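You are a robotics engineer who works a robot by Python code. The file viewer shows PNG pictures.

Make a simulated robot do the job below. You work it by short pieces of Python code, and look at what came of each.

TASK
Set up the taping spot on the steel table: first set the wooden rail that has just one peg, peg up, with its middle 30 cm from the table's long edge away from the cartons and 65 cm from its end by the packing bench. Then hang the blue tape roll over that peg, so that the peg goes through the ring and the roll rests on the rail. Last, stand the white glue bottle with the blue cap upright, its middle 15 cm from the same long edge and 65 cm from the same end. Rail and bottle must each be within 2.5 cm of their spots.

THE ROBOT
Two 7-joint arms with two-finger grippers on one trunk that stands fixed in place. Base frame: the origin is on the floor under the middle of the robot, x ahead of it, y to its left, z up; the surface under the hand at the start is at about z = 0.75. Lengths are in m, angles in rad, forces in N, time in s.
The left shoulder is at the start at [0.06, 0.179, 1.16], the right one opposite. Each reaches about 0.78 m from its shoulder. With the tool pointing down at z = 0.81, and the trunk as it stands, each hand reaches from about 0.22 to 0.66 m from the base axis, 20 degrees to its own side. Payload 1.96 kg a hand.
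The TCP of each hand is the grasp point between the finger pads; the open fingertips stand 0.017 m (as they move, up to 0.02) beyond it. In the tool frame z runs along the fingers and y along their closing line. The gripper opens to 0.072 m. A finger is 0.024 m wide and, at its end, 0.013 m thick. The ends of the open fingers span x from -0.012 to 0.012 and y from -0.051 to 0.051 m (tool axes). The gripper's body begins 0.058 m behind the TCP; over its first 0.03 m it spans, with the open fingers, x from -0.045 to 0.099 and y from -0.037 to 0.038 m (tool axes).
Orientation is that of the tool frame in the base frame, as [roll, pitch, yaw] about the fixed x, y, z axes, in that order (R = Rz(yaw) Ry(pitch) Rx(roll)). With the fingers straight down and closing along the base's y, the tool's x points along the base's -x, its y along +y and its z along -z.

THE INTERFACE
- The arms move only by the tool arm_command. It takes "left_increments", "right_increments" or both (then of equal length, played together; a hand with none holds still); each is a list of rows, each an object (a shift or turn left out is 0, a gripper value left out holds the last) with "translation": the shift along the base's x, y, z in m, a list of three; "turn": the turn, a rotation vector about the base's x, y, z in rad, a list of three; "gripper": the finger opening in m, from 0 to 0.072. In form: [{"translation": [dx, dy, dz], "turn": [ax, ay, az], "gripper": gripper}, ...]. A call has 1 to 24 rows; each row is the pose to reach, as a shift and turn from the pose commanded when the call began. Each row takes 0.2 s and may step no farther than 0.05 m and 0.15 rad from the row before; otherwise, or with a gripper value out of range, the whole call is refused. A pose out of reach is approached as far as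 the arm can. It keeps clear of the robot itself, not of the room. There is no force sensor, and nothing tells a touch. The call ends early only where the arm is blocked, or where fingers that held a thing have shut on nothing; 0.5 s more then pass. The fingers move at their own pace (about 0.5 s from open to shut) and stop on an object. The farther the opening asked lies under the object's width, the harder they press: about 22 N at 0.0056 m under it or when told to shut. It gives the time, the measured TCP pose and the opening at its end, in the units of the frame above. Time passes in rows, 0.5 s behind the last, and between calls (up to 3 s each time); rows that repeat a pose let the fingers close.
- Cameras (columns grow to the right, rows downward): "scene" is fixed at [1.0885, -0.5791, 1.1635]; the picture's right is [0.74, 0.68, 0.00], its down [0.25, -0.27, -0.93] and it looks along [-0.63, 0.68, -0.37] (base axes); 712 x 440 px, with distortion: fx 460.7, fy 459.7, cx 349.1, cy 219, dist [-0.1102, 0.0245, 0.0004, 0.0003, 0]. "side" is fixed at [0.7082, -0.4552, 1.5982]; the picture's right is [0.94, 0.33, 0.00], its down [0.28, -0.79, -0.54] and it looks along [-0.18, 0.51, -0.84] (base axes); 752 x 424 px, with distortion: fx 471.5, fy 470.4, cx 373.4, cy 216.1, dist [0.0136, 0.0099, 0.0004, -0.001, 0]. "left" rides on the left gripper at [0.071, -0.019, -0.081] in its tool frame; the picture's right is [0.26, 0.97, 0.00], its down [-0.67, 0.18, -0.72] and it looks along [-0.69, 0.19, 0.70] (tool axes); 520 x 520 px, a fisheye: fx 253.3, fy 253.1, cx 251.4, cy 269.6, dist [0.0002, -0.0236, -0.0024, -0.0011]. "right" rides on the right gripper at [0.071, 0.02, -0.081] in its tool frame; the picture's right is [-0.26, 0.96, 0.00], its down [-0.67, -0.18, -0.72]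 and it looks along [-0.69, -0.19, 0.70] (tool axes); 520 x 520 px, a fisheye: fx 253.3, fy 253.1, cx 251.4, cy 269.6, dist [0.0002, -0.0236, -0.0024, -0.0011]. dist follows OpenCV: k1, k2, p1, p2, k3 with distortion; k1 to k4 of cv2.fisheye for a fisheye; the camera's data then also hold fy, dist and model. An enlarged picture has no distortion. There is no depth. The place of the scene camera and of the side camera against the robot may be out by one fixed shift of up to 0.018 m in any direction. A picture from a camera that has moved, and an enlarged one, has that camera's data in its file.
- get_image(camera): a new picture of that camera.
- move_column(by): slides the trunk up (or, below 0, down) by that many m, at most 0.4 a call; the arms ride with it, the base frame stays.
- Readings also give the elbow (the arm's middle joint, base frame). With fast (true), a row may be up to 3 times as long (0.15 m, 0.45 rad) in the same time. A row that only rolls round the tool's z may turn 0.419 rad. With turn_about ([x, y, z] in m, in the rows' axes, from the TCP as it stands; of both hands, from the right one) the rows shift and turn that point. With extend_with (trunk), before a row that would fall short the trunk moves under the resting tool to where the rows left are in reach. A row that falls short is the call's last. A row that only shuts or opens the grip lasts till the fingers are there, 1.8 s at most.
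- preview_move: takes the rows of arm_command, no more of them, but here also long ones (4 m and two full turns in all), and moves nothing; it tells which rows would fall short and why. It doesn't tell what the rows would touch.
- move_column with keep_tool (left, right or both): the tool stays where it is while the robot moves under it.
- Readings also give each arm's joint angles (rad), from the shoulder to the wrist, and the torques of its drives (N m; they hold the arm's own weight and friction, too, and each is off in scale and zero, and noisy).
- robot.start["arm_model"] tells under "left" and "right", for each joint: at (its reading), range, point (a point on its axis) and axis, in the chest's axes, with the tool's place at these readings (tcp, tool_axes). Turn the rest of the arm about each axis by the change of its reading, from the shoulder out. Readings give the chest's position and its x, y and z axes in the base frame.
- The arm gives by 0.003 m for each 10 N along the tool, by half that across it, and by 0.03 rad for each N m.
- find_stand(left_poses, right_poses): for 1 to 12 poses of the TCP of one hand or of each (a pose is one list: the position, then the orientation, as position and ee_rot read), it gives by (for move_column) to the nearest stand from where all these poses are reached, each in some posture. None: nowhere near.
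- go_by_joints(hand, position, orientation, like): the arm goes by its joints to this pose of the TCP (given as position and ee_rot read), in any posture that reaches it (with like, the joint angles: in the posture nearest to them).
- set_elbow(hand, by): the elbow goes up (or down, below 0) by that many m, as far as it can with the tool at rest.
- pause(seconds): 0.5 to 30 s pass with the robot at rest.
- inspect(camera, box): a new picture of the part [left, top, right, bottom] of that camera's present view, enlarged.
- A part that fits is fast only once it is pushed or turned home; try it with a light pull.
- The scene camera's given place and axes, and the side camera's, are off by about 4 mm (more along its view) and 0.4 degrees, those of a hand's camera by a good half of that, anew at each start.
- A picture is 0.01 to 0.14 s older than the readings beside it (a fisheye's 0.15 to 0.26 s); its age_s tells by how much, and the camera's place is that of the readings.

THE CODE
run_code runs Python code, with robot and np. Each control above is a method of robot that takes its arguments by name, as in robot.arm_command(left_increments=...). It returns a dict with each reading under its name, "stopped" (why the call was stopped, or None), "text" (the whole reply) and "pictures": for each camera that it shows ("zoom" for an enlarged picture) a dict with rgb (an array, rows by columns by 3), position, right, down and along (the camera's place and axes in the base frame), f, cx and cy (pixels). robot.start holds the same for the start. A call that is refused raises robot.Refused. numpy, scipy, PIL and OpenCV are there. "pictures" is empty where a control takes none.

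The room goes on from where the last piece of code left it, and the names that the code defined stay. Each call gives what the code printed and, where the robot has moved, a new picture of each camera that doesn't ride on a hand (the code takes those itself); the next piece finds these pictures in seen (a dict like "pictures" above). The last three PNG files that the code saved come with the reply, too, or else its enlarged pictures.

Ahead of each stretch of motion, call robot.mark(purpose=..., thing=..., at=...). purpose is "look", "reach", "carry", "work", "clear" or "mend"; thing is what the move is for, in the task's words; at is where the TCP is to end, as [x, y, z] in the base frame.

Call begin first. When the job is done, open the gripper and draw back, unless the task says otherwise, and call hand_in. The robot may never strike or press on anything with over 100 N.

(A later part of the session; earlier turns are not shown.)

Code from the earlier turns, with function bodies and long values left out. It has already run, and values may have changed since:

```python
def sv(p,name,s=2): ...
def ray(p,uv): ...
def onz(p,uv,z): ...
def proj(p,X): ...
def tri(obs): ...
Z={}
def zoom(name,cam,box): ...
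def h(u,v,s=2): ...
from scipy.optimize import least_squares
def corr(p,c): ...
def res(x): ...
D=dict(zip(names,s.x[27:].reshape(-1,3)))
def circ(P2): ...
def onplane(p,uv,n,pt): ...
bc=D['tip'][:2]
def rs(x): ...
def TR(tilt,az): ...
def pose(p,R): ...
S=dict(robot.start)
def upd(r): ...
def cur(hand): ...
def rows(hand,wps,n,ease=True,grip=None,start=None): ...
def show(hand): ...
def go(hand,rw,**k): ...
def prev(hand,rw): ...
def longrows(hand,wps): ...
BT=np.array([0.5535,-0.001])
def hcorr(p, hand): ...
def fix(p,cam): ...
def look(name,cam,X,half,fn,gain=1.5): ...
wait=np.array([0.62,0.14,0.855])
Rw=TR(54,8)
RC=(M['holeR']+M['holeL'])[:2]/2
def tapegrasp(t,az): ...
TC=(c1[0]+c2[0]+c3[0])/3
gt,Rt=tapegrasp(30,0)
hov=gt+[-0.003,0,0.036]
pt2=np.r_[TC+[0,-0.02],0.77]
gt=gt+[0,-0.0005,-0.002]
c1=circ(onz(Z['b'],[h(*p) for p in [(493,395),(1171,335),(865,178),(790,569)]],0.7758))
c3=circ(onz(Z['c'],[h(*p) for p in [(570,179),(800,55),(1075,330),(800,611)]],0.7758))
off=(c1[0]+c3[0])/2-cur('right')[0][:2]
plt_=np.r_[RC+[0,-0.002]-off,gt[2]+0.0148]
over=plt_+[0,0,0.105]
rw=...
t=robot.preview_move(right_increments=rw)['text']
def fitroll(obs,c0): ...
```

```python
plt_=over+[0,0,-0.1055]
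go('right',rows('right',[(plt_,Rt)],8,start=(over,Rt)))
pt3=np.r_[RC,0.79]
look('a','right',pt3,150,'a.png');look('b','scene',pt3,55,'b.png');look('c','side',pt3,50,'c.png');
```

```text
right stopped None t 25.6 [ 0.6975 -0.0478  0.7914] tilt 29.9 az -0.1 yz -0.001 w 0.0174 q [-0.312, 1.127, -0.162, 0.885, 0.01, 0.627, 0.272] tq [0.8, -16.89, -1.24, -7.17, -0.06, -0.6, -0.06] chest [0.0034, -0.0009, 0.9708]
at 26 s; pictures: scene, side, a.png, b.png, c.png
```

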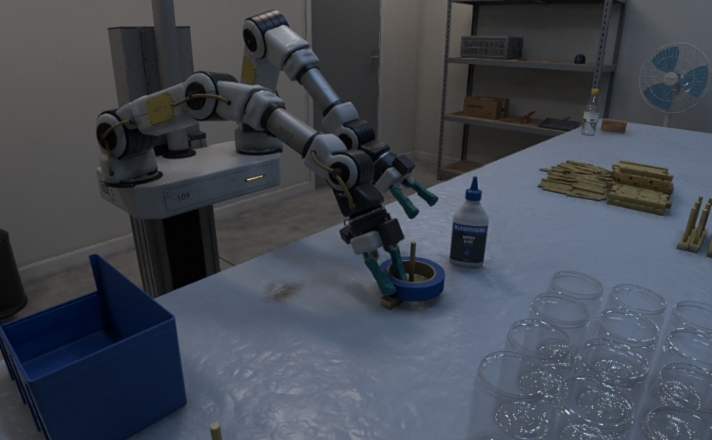

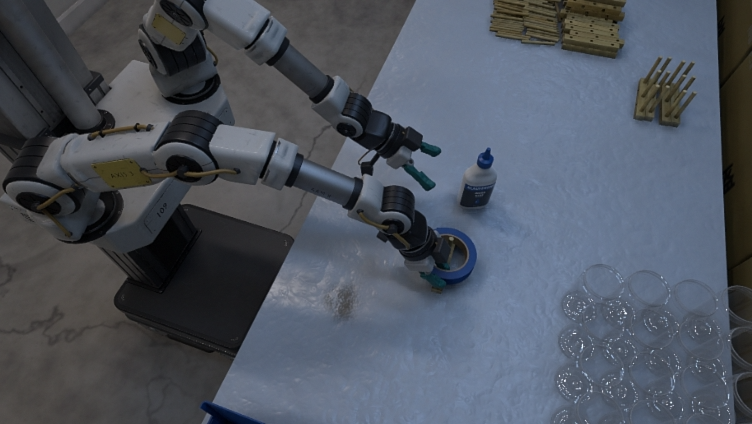

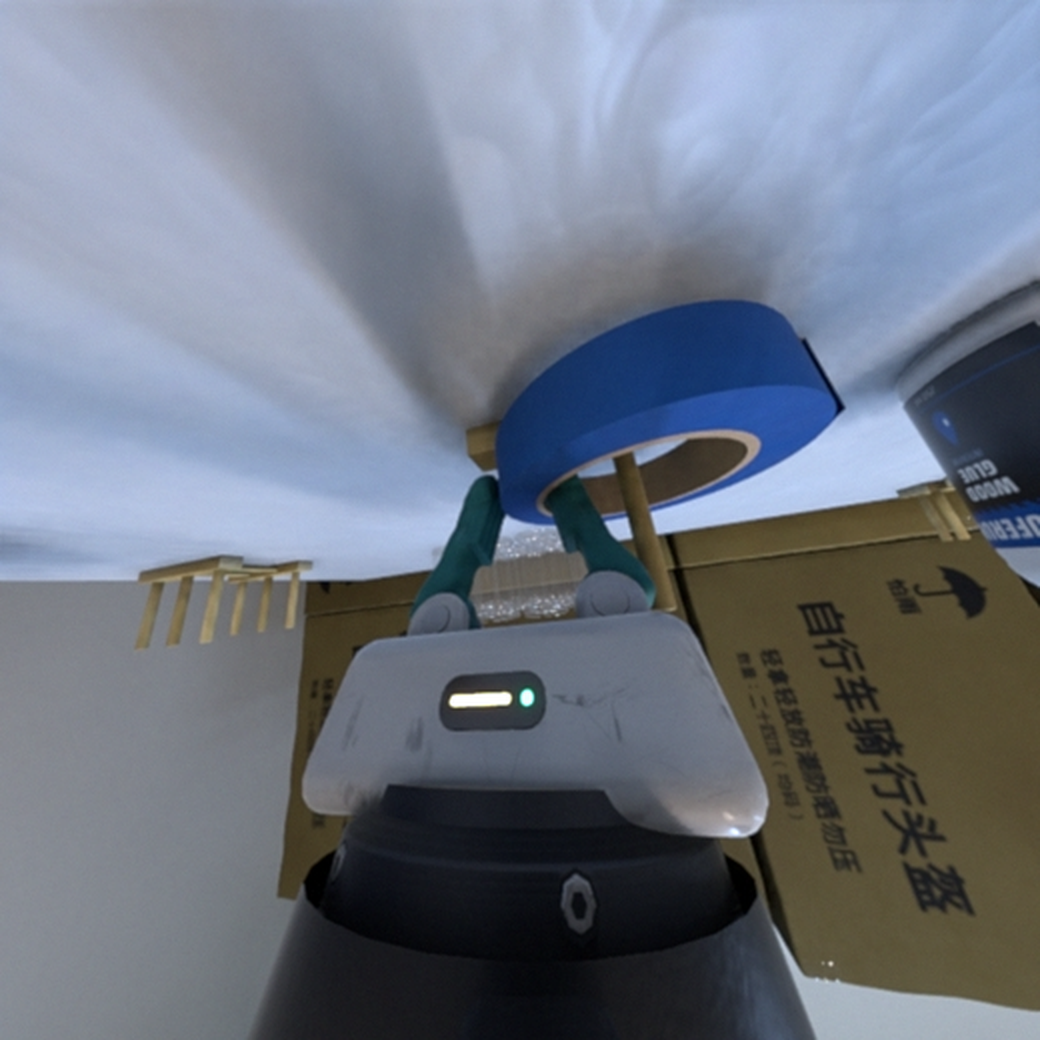

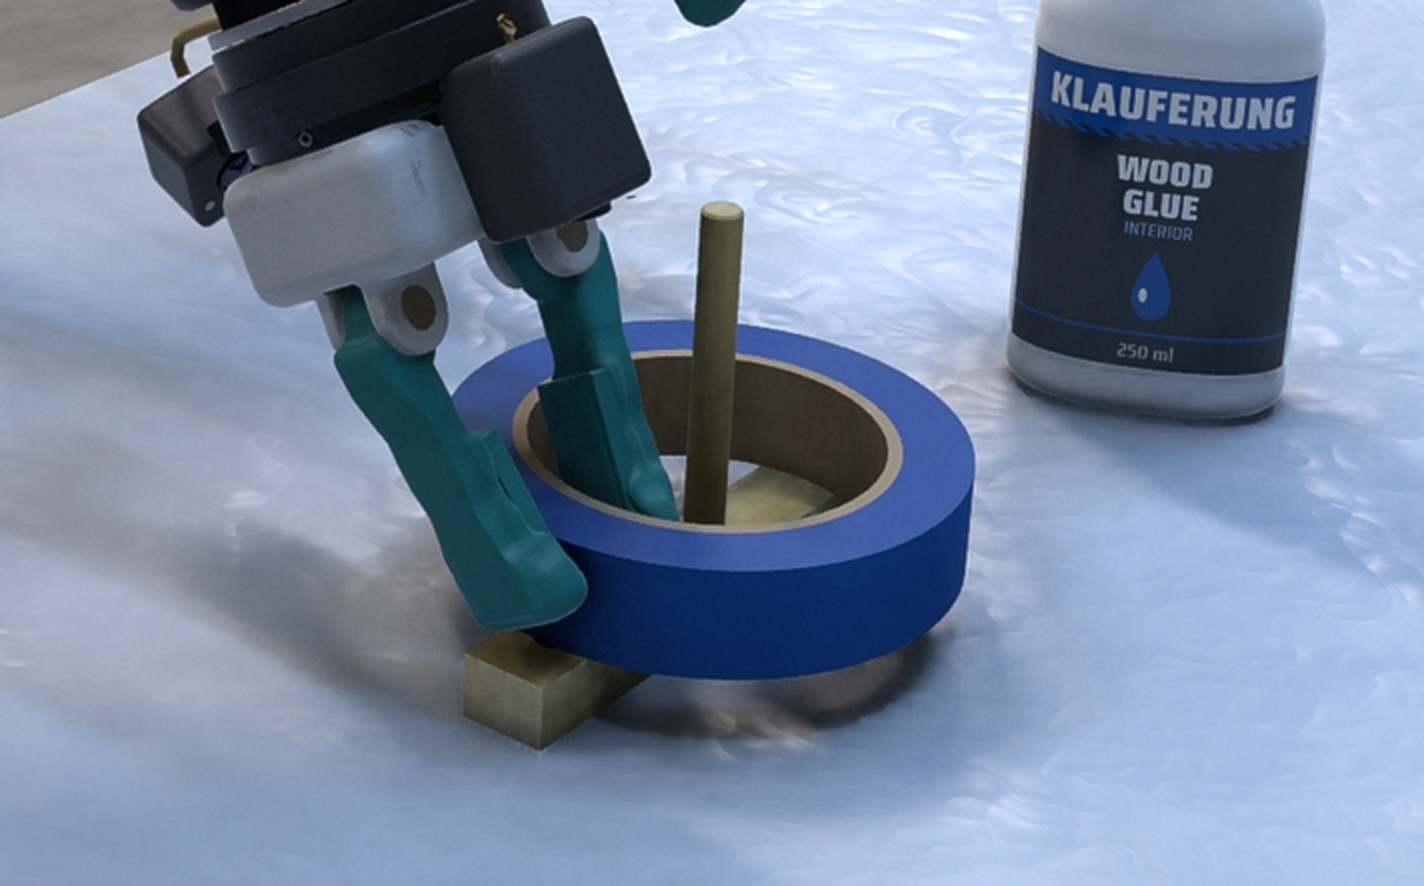

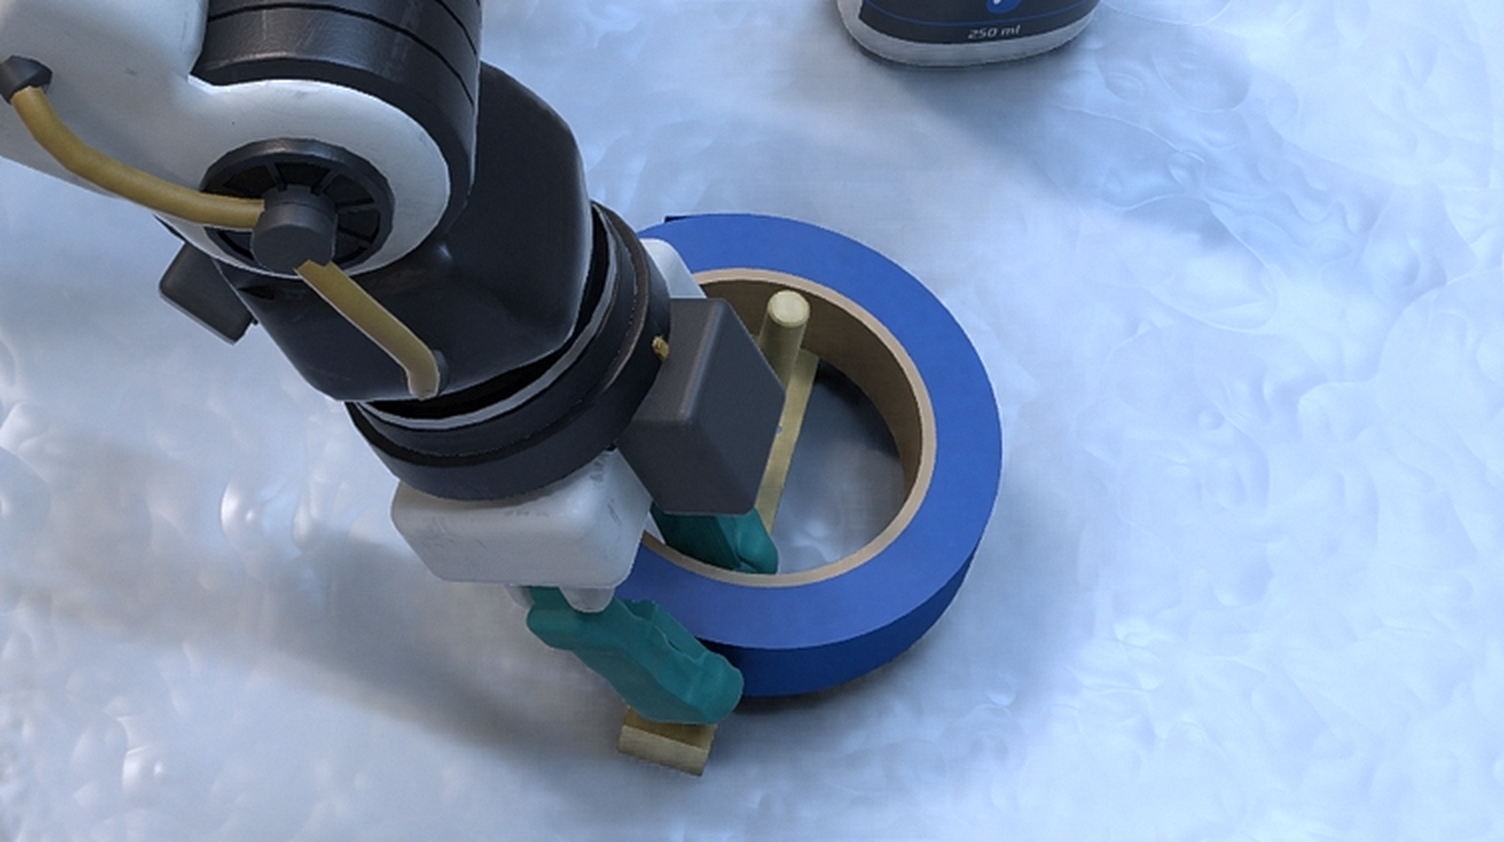

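```python
x=fitroll([(Z['b'],0.056,0,[(975,462),(735,570),(670,320),(880,552),(600,553)]),(Z['b'],0.038,0,[(888,452),(670,356),(725,524),(527,425)]),(Z['b'],0.056,-0.0247,[(735,679)]),
(Z['c'],0.056,0,[(730,214),(1001,445),(775,648)]),(Z['c'],0.038,0,[(922,435),(770,574),(740,279)])],[0.705,0,0.79])
assert abs(x[0]-RC[0])<0.004 and abs(x[2]-0.7905)<0.002
park=np.array([0.56,-0.24,0.88])
robot.mark(purpose='clear',thing='blue tape roll',at=park.tolist())
go('right',[{'gripper':0.038}])
go('right',rows('right',[(plt_+[-0.003,0,0.032],Rt),(plt_+[-0.03,-0.035,0.07],Rt),(park,Rt)],11,start=(plt_,Rt)))
look('a','left',np.r_[bc,0.84],150,'a.png');look('b','scene',pt3+[0,0.04,0.02],75,'b.png');look('c','side',pt3+[0,0.06,0.02],75,'c.png');
```

```text
roll top centre [ 0.7048 -0.0012  0.791 ] tilt deg [-0.0096  0.0147] rms 0.00020836413381214997
right stopped None t 26.1 [ 0.698  -0.0483  0.791 ] tilt 29.9 az -0.1 yz -0.001 w 0.0378 q [-0.309, 1.131, -0.161, 0.88, 0.012, 0.63, 0.271] tq [0.05, -17.51, -1.64, -6.45, -0.15, -0.73, 0.01] chest [0.0033, -0.0009, 0.9708]
right stopped None t 28.8 [ 0.5603 -0.2405  0.8815] tilt 29.9 az 0.1 yz -0.000 w 0.0378 q [0.171, 0.401, 0.024, 1.812, 0.166, 0.414, -0.288] tq [0.28, -11.2, -0.38, -6.35, -0.02, -0.61, -0.01] chest [0.0025, 0.0001, 0.9707]
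at 29 s; pictures: scene, side, a.png, b.png, c.png
```

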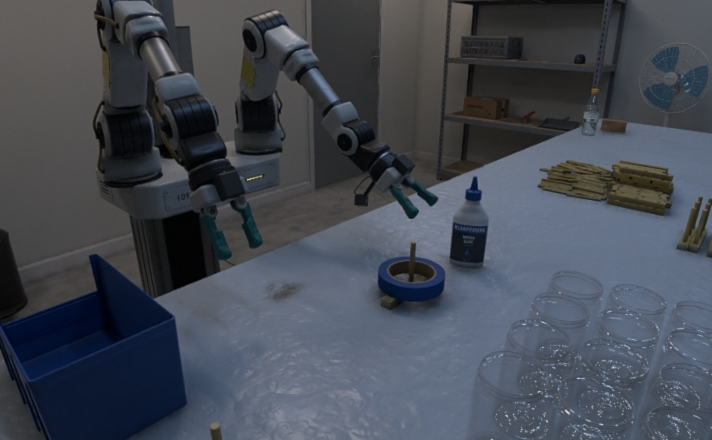

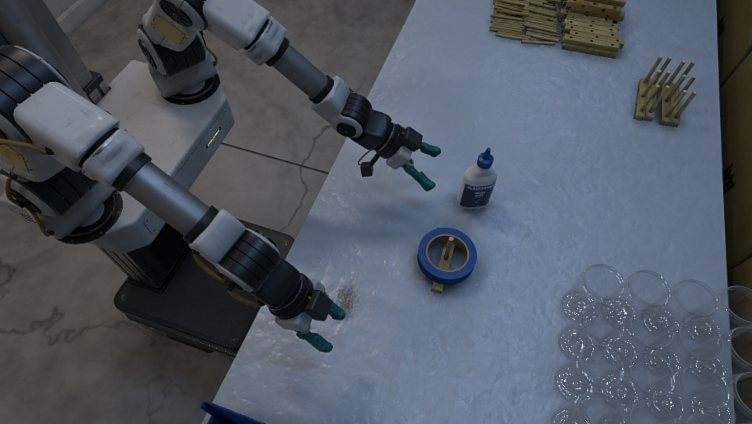

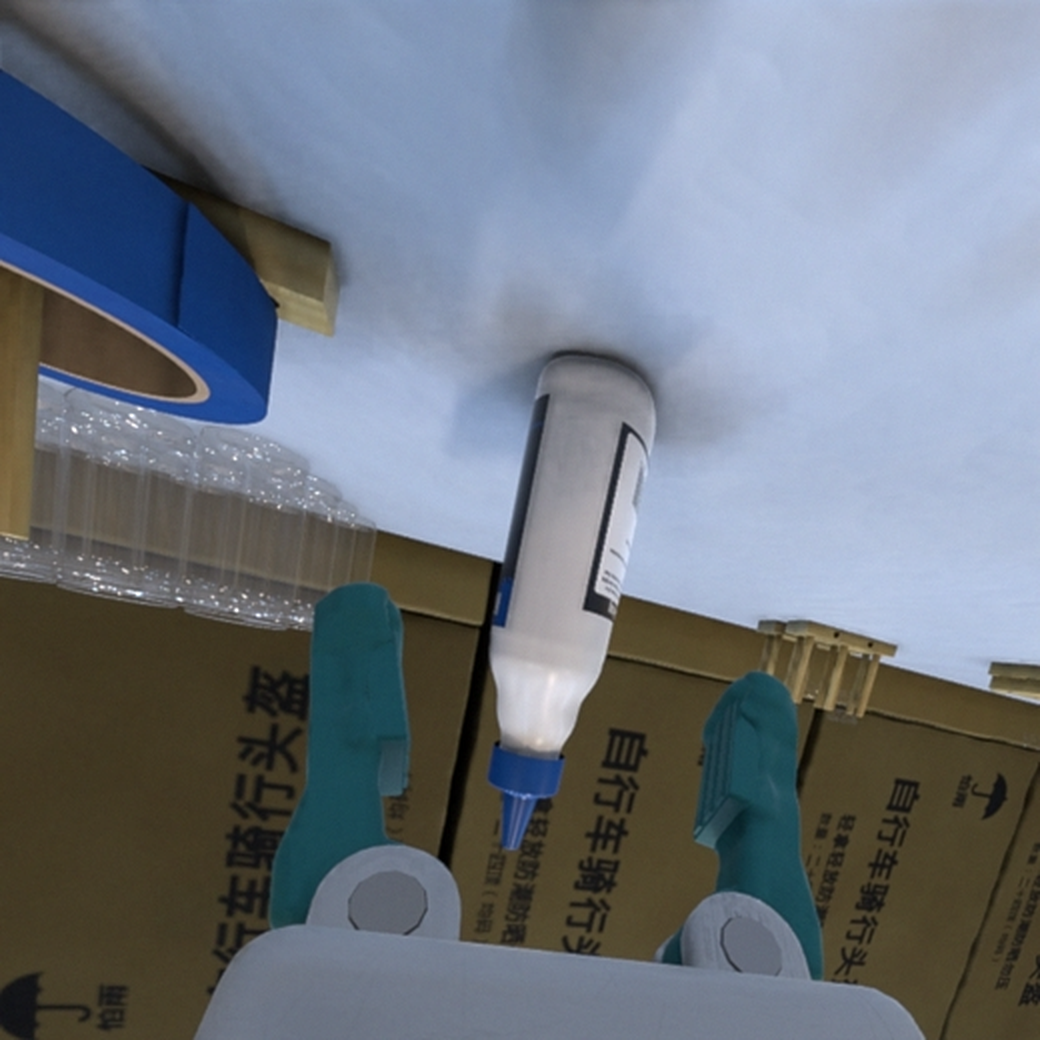

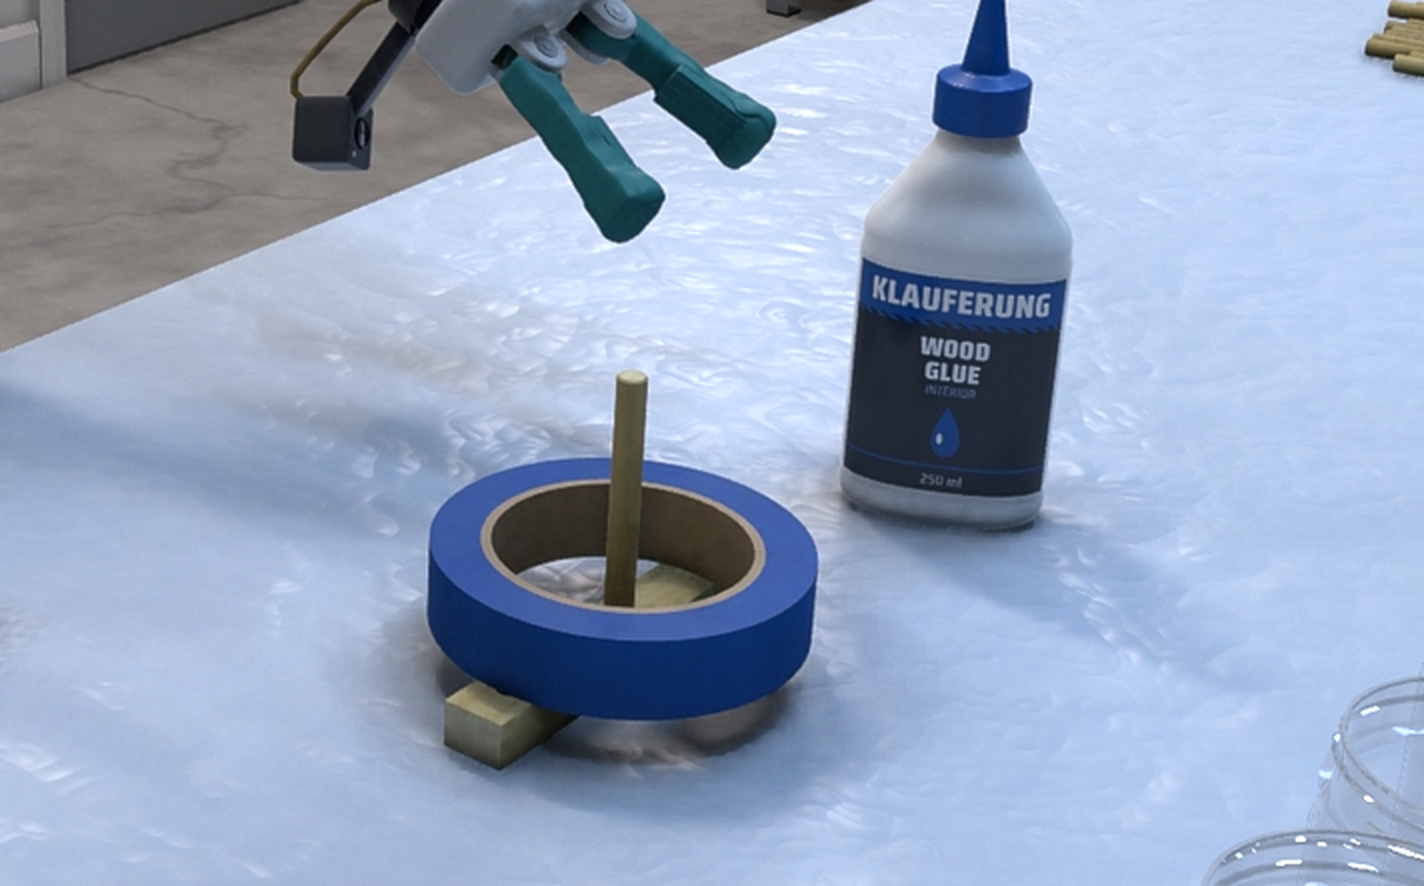

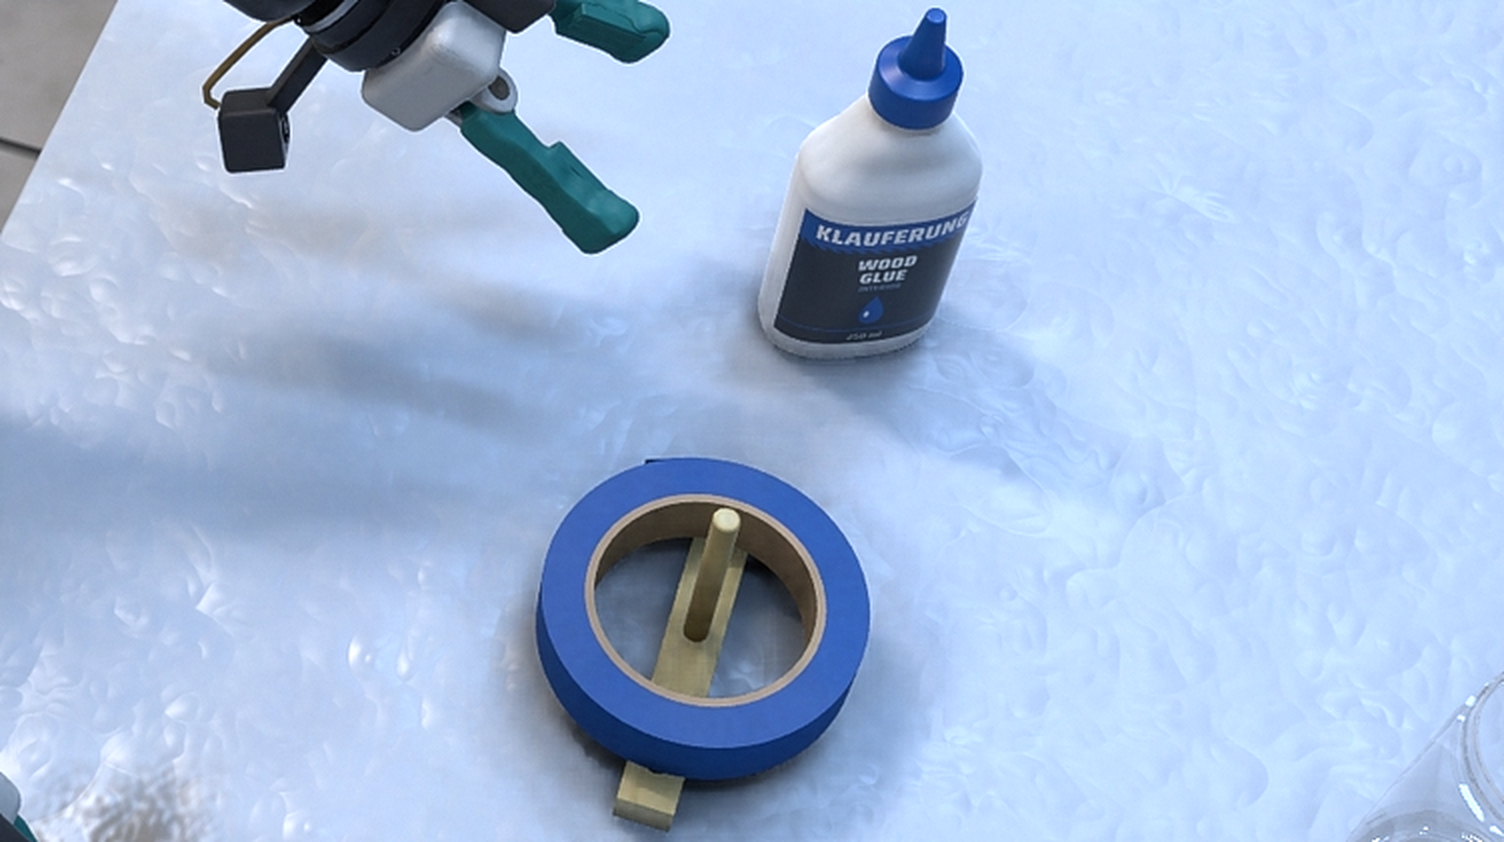

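```python
Rb=TR(60,27);fb=np.array([np.cos(np.radians(27)),np.sin(np.radians(27)),0])
gb=np.r_[bc,0.831];pre=gb-0.062*fb+[0,0,0.012]
Rp=TR(60,-5);pb=np.r_[BT,gb[2]]
t=robot.preview_move(left_increments=longrows('left',[(pre,Rb),(gb,Rb),(gb+[0,0,0.03],Rb),([0.63,0.12,0.865],TR(60,12)),(pb+[0,0,0.03],Rp),(pb,Rp),(pb+[-0.07,0.006,0.04],Rp),([0.46,0.09,0.92],TR(50,-5))]))['text'];print(t)
assert 'every row' in t
robot.mark(purpose='reach',thing='white glue bottle with the blue cap',at=gb.tolist())
go('left',rows('left',[(pre,Rb)],5,start=(wait,Rw)))
look('a','left',np.r_[bc,0.84],150,'a.png');look('b','scene',np.r_[bc,0.84],60,'b.png');look('c','side',np.r_[bc,0.84]+[-0.03,-0.02,0],65,'c.png');
for k in 'abc':print(proj(Z[k],D['tip'])*2)
```

```text
every row is in reach
left stopped None t 30.4 [0.6682 0.126  0.8423] tilt 59.9 az 26.9 yz 0.004 w 0.0714 q [-0.993, 1.302, -1.194, 1.47, 0.82, 0.213, 0.466] tq [0.43, -9.59, -9.43, -2.13, -0.04, -1.29, -0.1] chest [0.0026, -0.0002, 0.9707]
[[495.294  857.0625]]
[[735.7864 129.1572]]
[[925.2943 217.3118]]
at 30 s; pictures: scene, side, a.png, b.png, c.png
```

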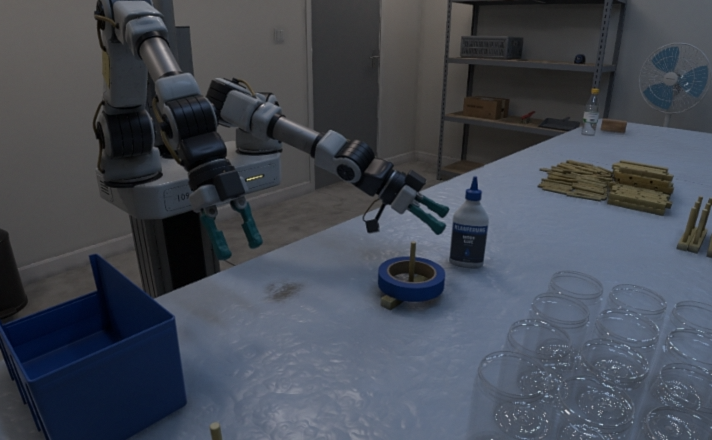

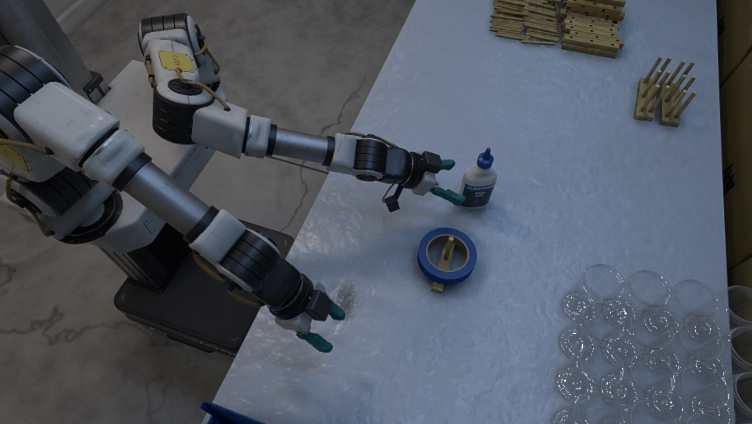

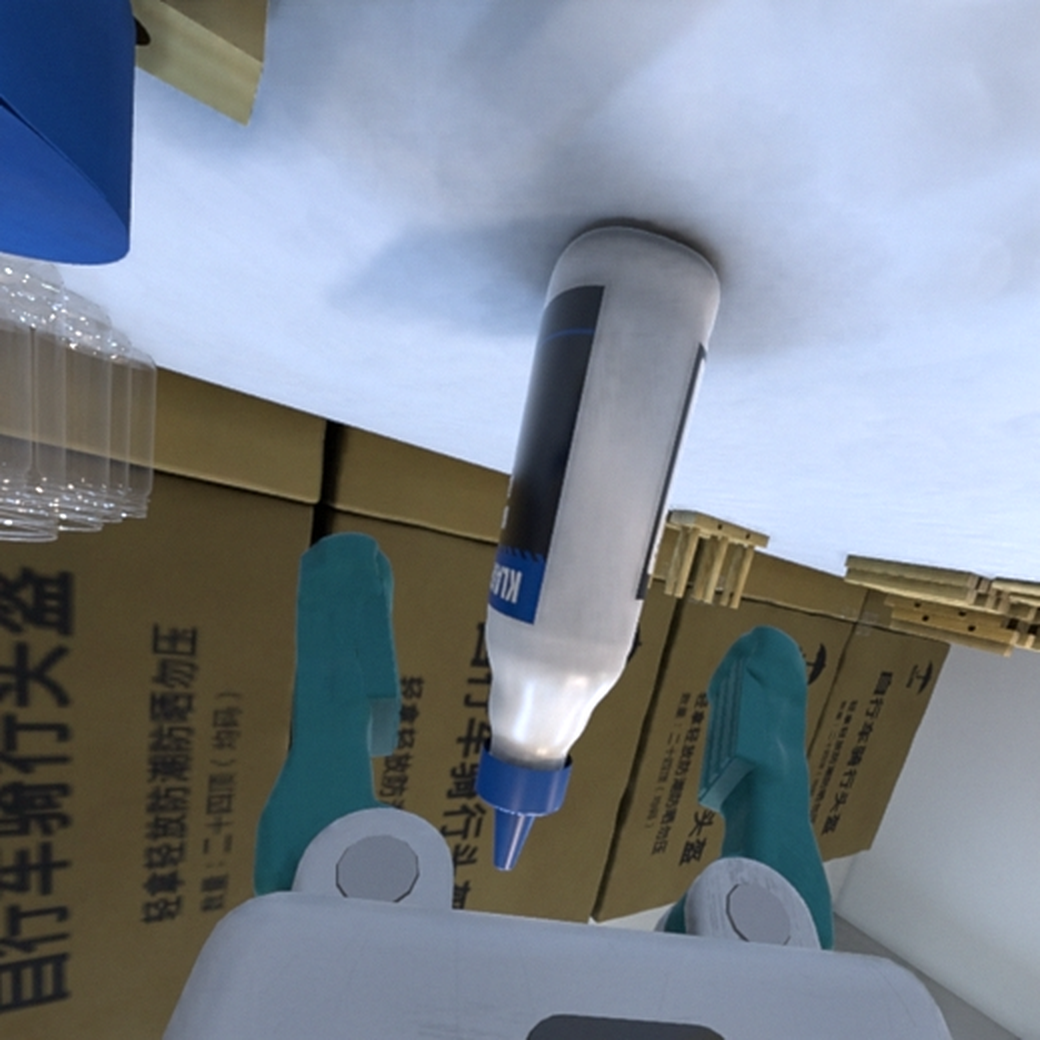

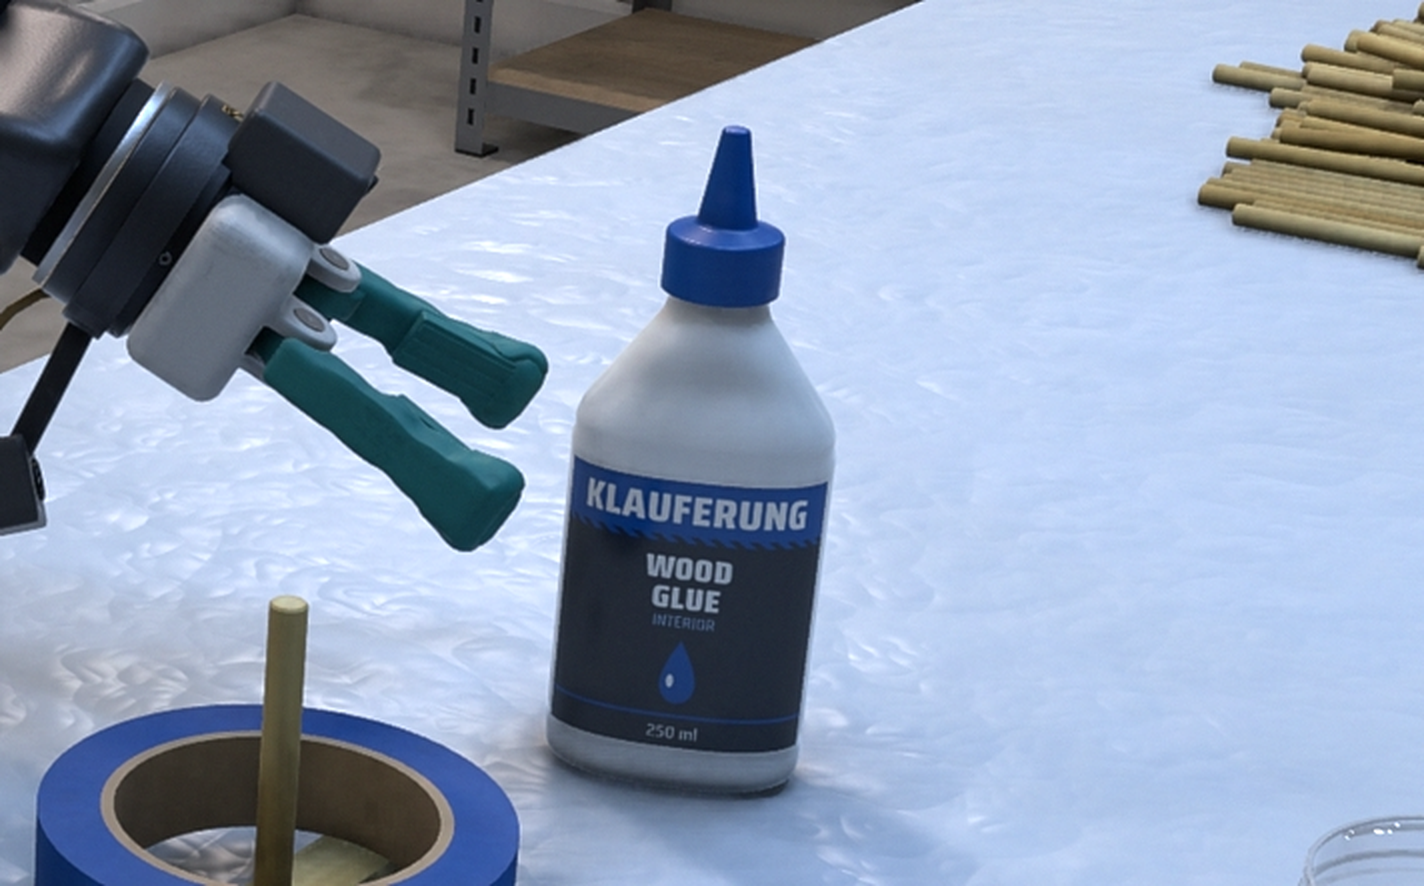

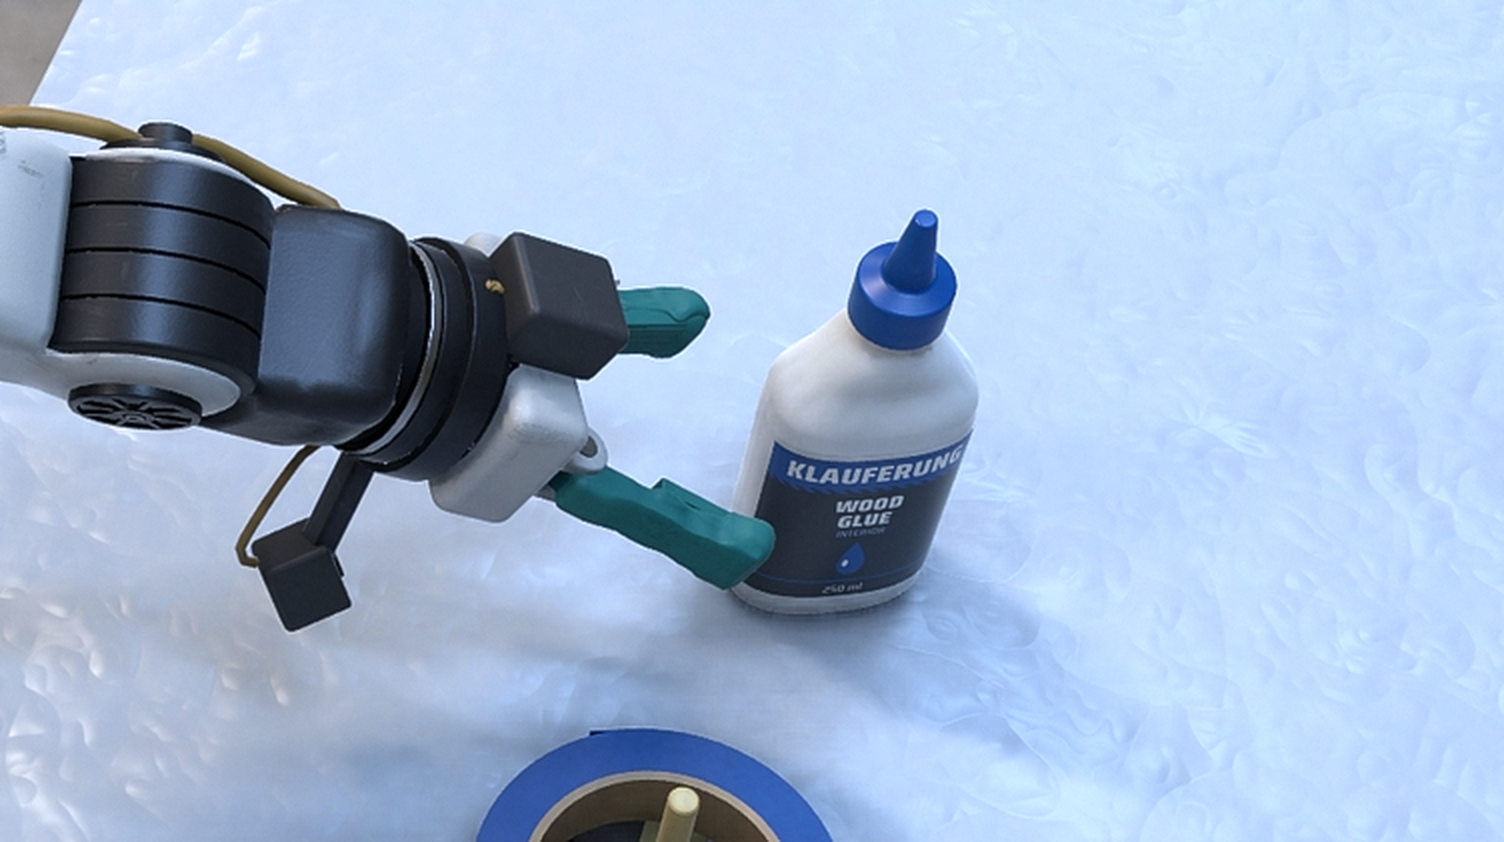

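```python
go('left',rows('left',[(gb,Rb)],6,start=(pre+[0,-0.0025,-0.0005],Rb)))
print(S['left_elbow'],S['right_elbow'])
if np.linalg.norm(cur('left')[0]-gb)<0.004:
    go('left',[{'gripper':0.036}])
look('a','left',np.r_[bc,0.83],130,'a.png');look('b','scene',np.r_[bc,0.84],60,'b.png');look('c','side',np.r_[bc,0.84]+[-0.03,-0.02,0],65,'c.png');
```

```text
left stopped None t 32.0 [0.7225 0.1573 0.8316] tilt 59.9 az 26.9 yz 0.004 w 0.0714 q [-0.757, 1.41, -1.192, 1.161, 0.812, 0.281, 0.504] tq [0.91, -10.68, -9.3, -2.36, -0.1, -1.07, 0.06] chest [0.0028, -0.0002, 0.9707]
[0.2759, 0.0147, 1.0036] [0.1936, -0.202, 1.2032]
left stopped None t 33.0 [0.7227 0.1572 0.8313] tilt 59.9 az 26.9 yz -0.003 w 0.0403 q [-0.756, 1.408, -1.189, 1.161, 0.813, 0.278, 0.504] tq [1.16, -11.06, -9.09, -2.73, -0.12, -1.19, -0.04] chest [0.0027, -0.0001, 0.9707]
at 33 s; pictures: scene, side, a.png, b.png, c.png
```

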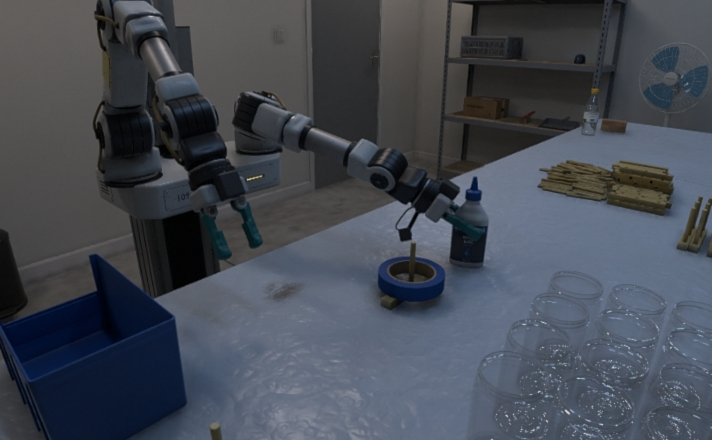

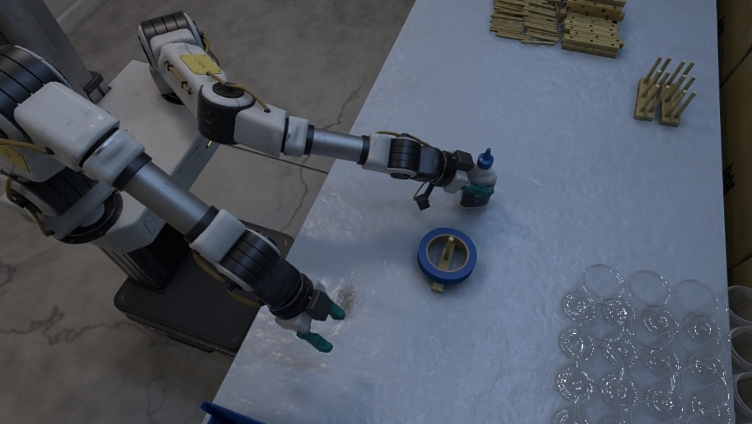

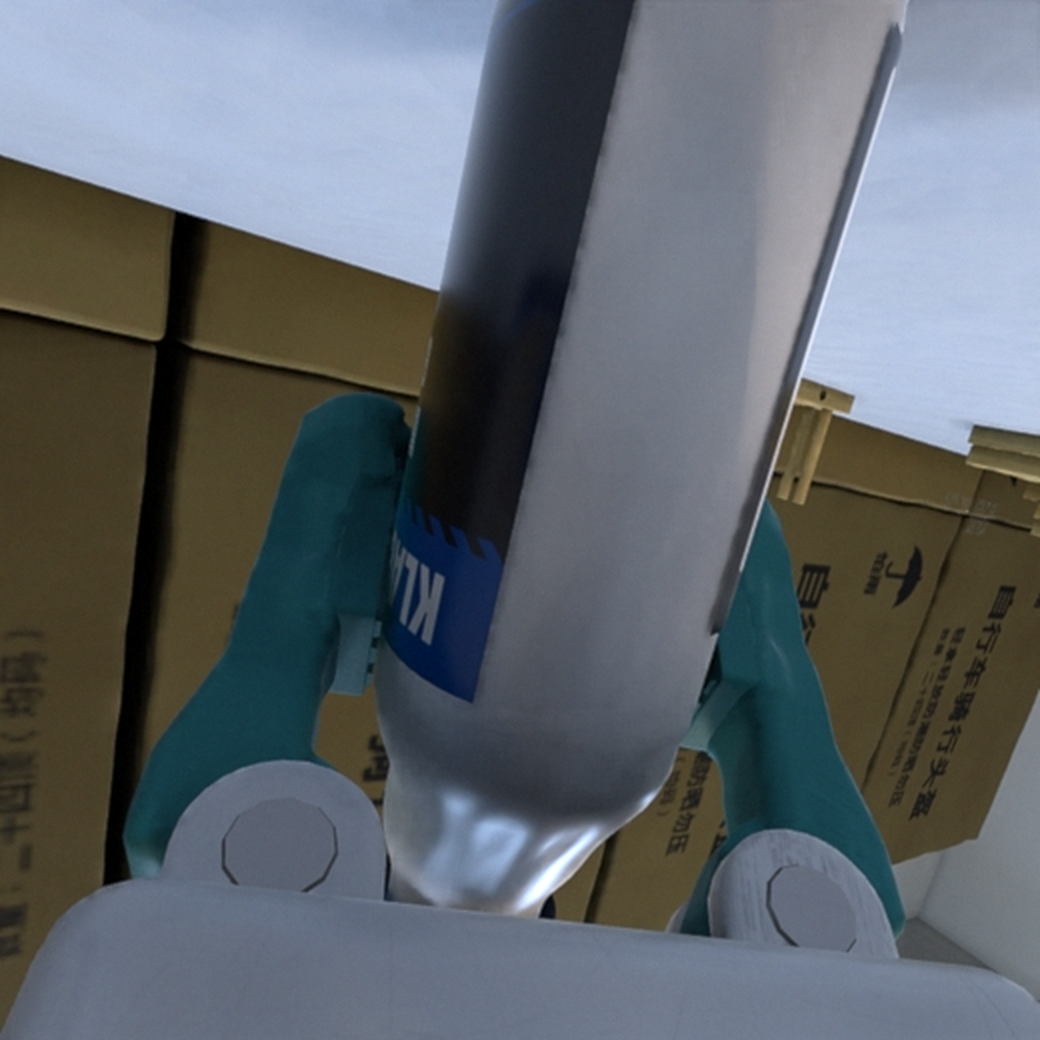

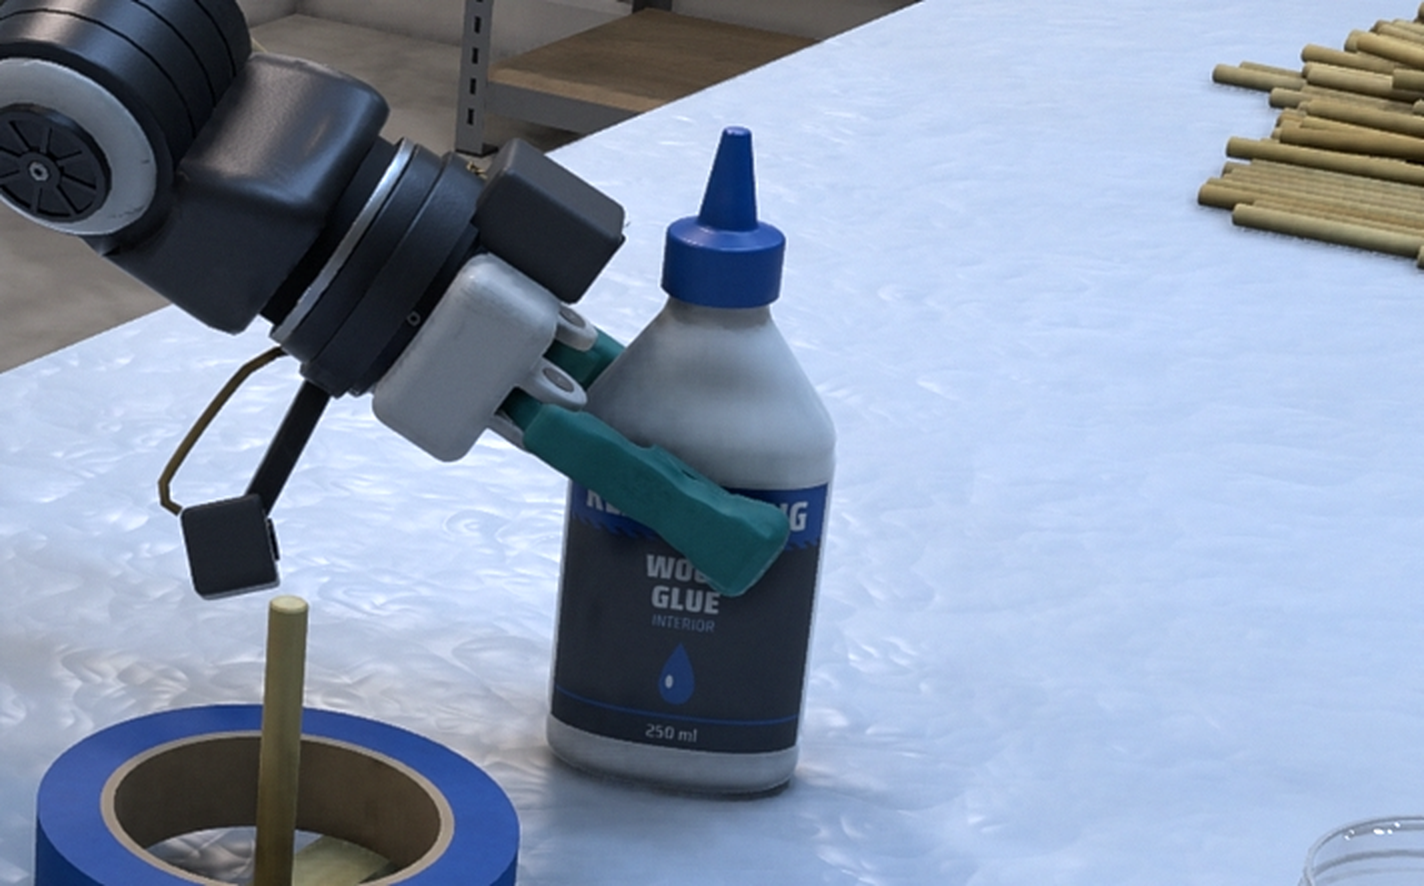

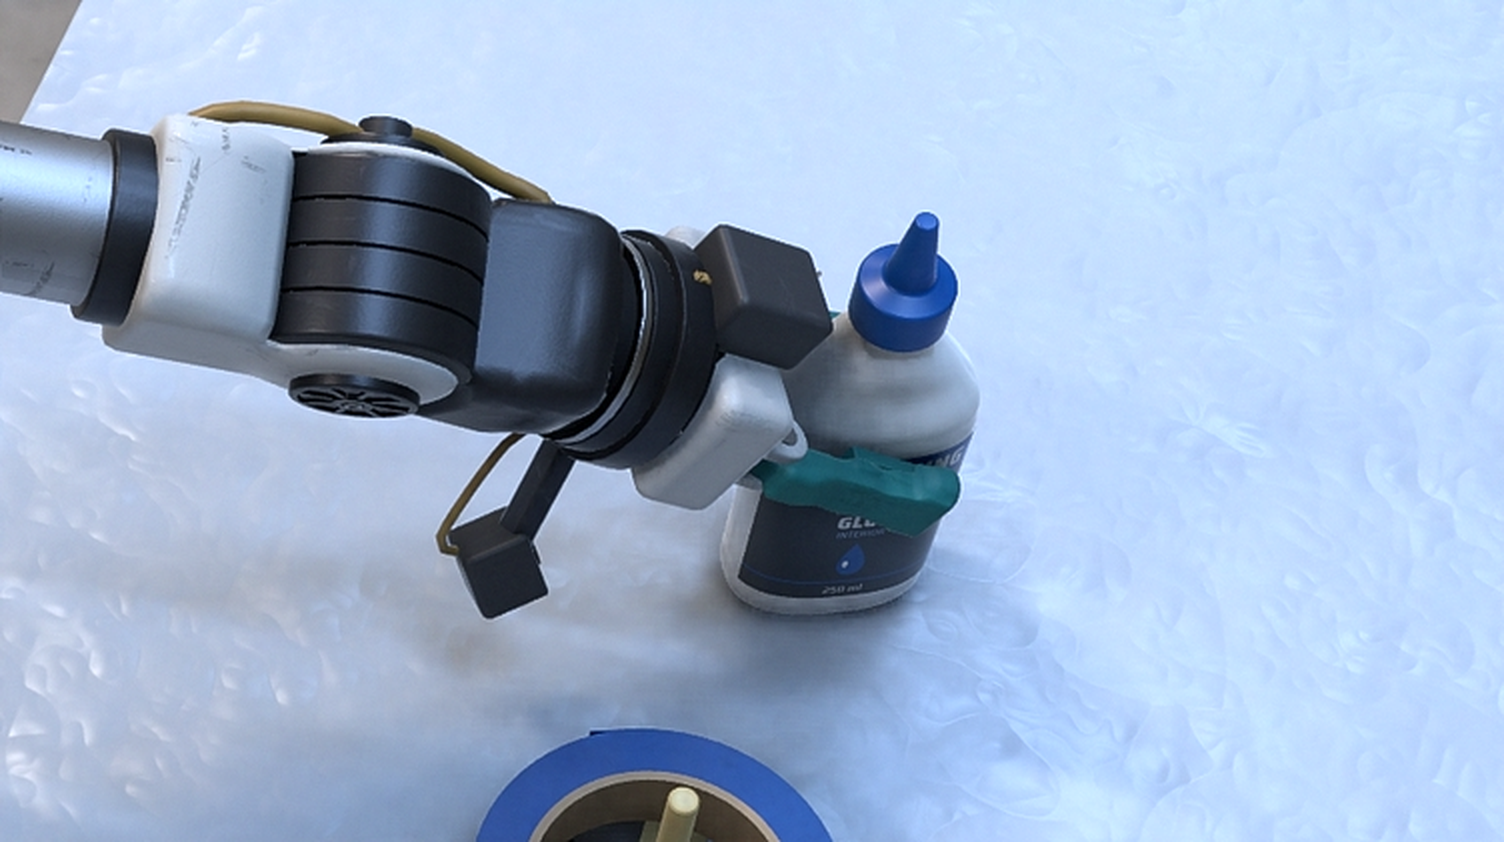

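```python
Rp=TR(60,-20);pb=np.r_[BT+[0,0.001],gb[2]]
robot.mark(purpose='carry',thing='white glue bottle with the blue cap',at=pb.tolist())
rw=rows('left',[(gb+[-0.004,0,0.02],TR(60,25)),([0.645,0.138,0.864],TR(60,7)),([0.575,0.07,0.864],TR(60,-10)),(pb+[0.001,0.005,0.02],TR(60,-19)),(pb+[0,0,0.002],Rp)],15,start=(gb,Rb))
rw.append({'translation':(pb-gb).tolist(),'turn':rw[-1]['turn']})
t=robot.preview_move(left_increments=rw)['text'];print(t)
assert 'every row' in t
go('left',rw);print(S['left_elbow'])
pt4=np.r_[BT,0.83]
look('a','left',pt4-[0,0,0.04],130,'a.png');look('b','scene',pt4,65,'b.png');look('c','side',pt4,60,'c.png');
```

```text
every row is in reach
left stopped None t 36.5 [ 0.5535 -0.0006  0.8312] tilt 60.3 az -20.3 yz 0.001 w 0.0403 q [-0.387, 0.565, -0.044, 2.054, -0.024, -0.531, 0.038] tq [1.16, -8.97, 0.01, -4.48, -0.01, -1.3, 0.07] chest [0.0026, 0.0, 0.9702]
[0.2201, 0.1133, 1.1799]
at 36 s; pictures: scene, side, a.png, b.png, c.png
```

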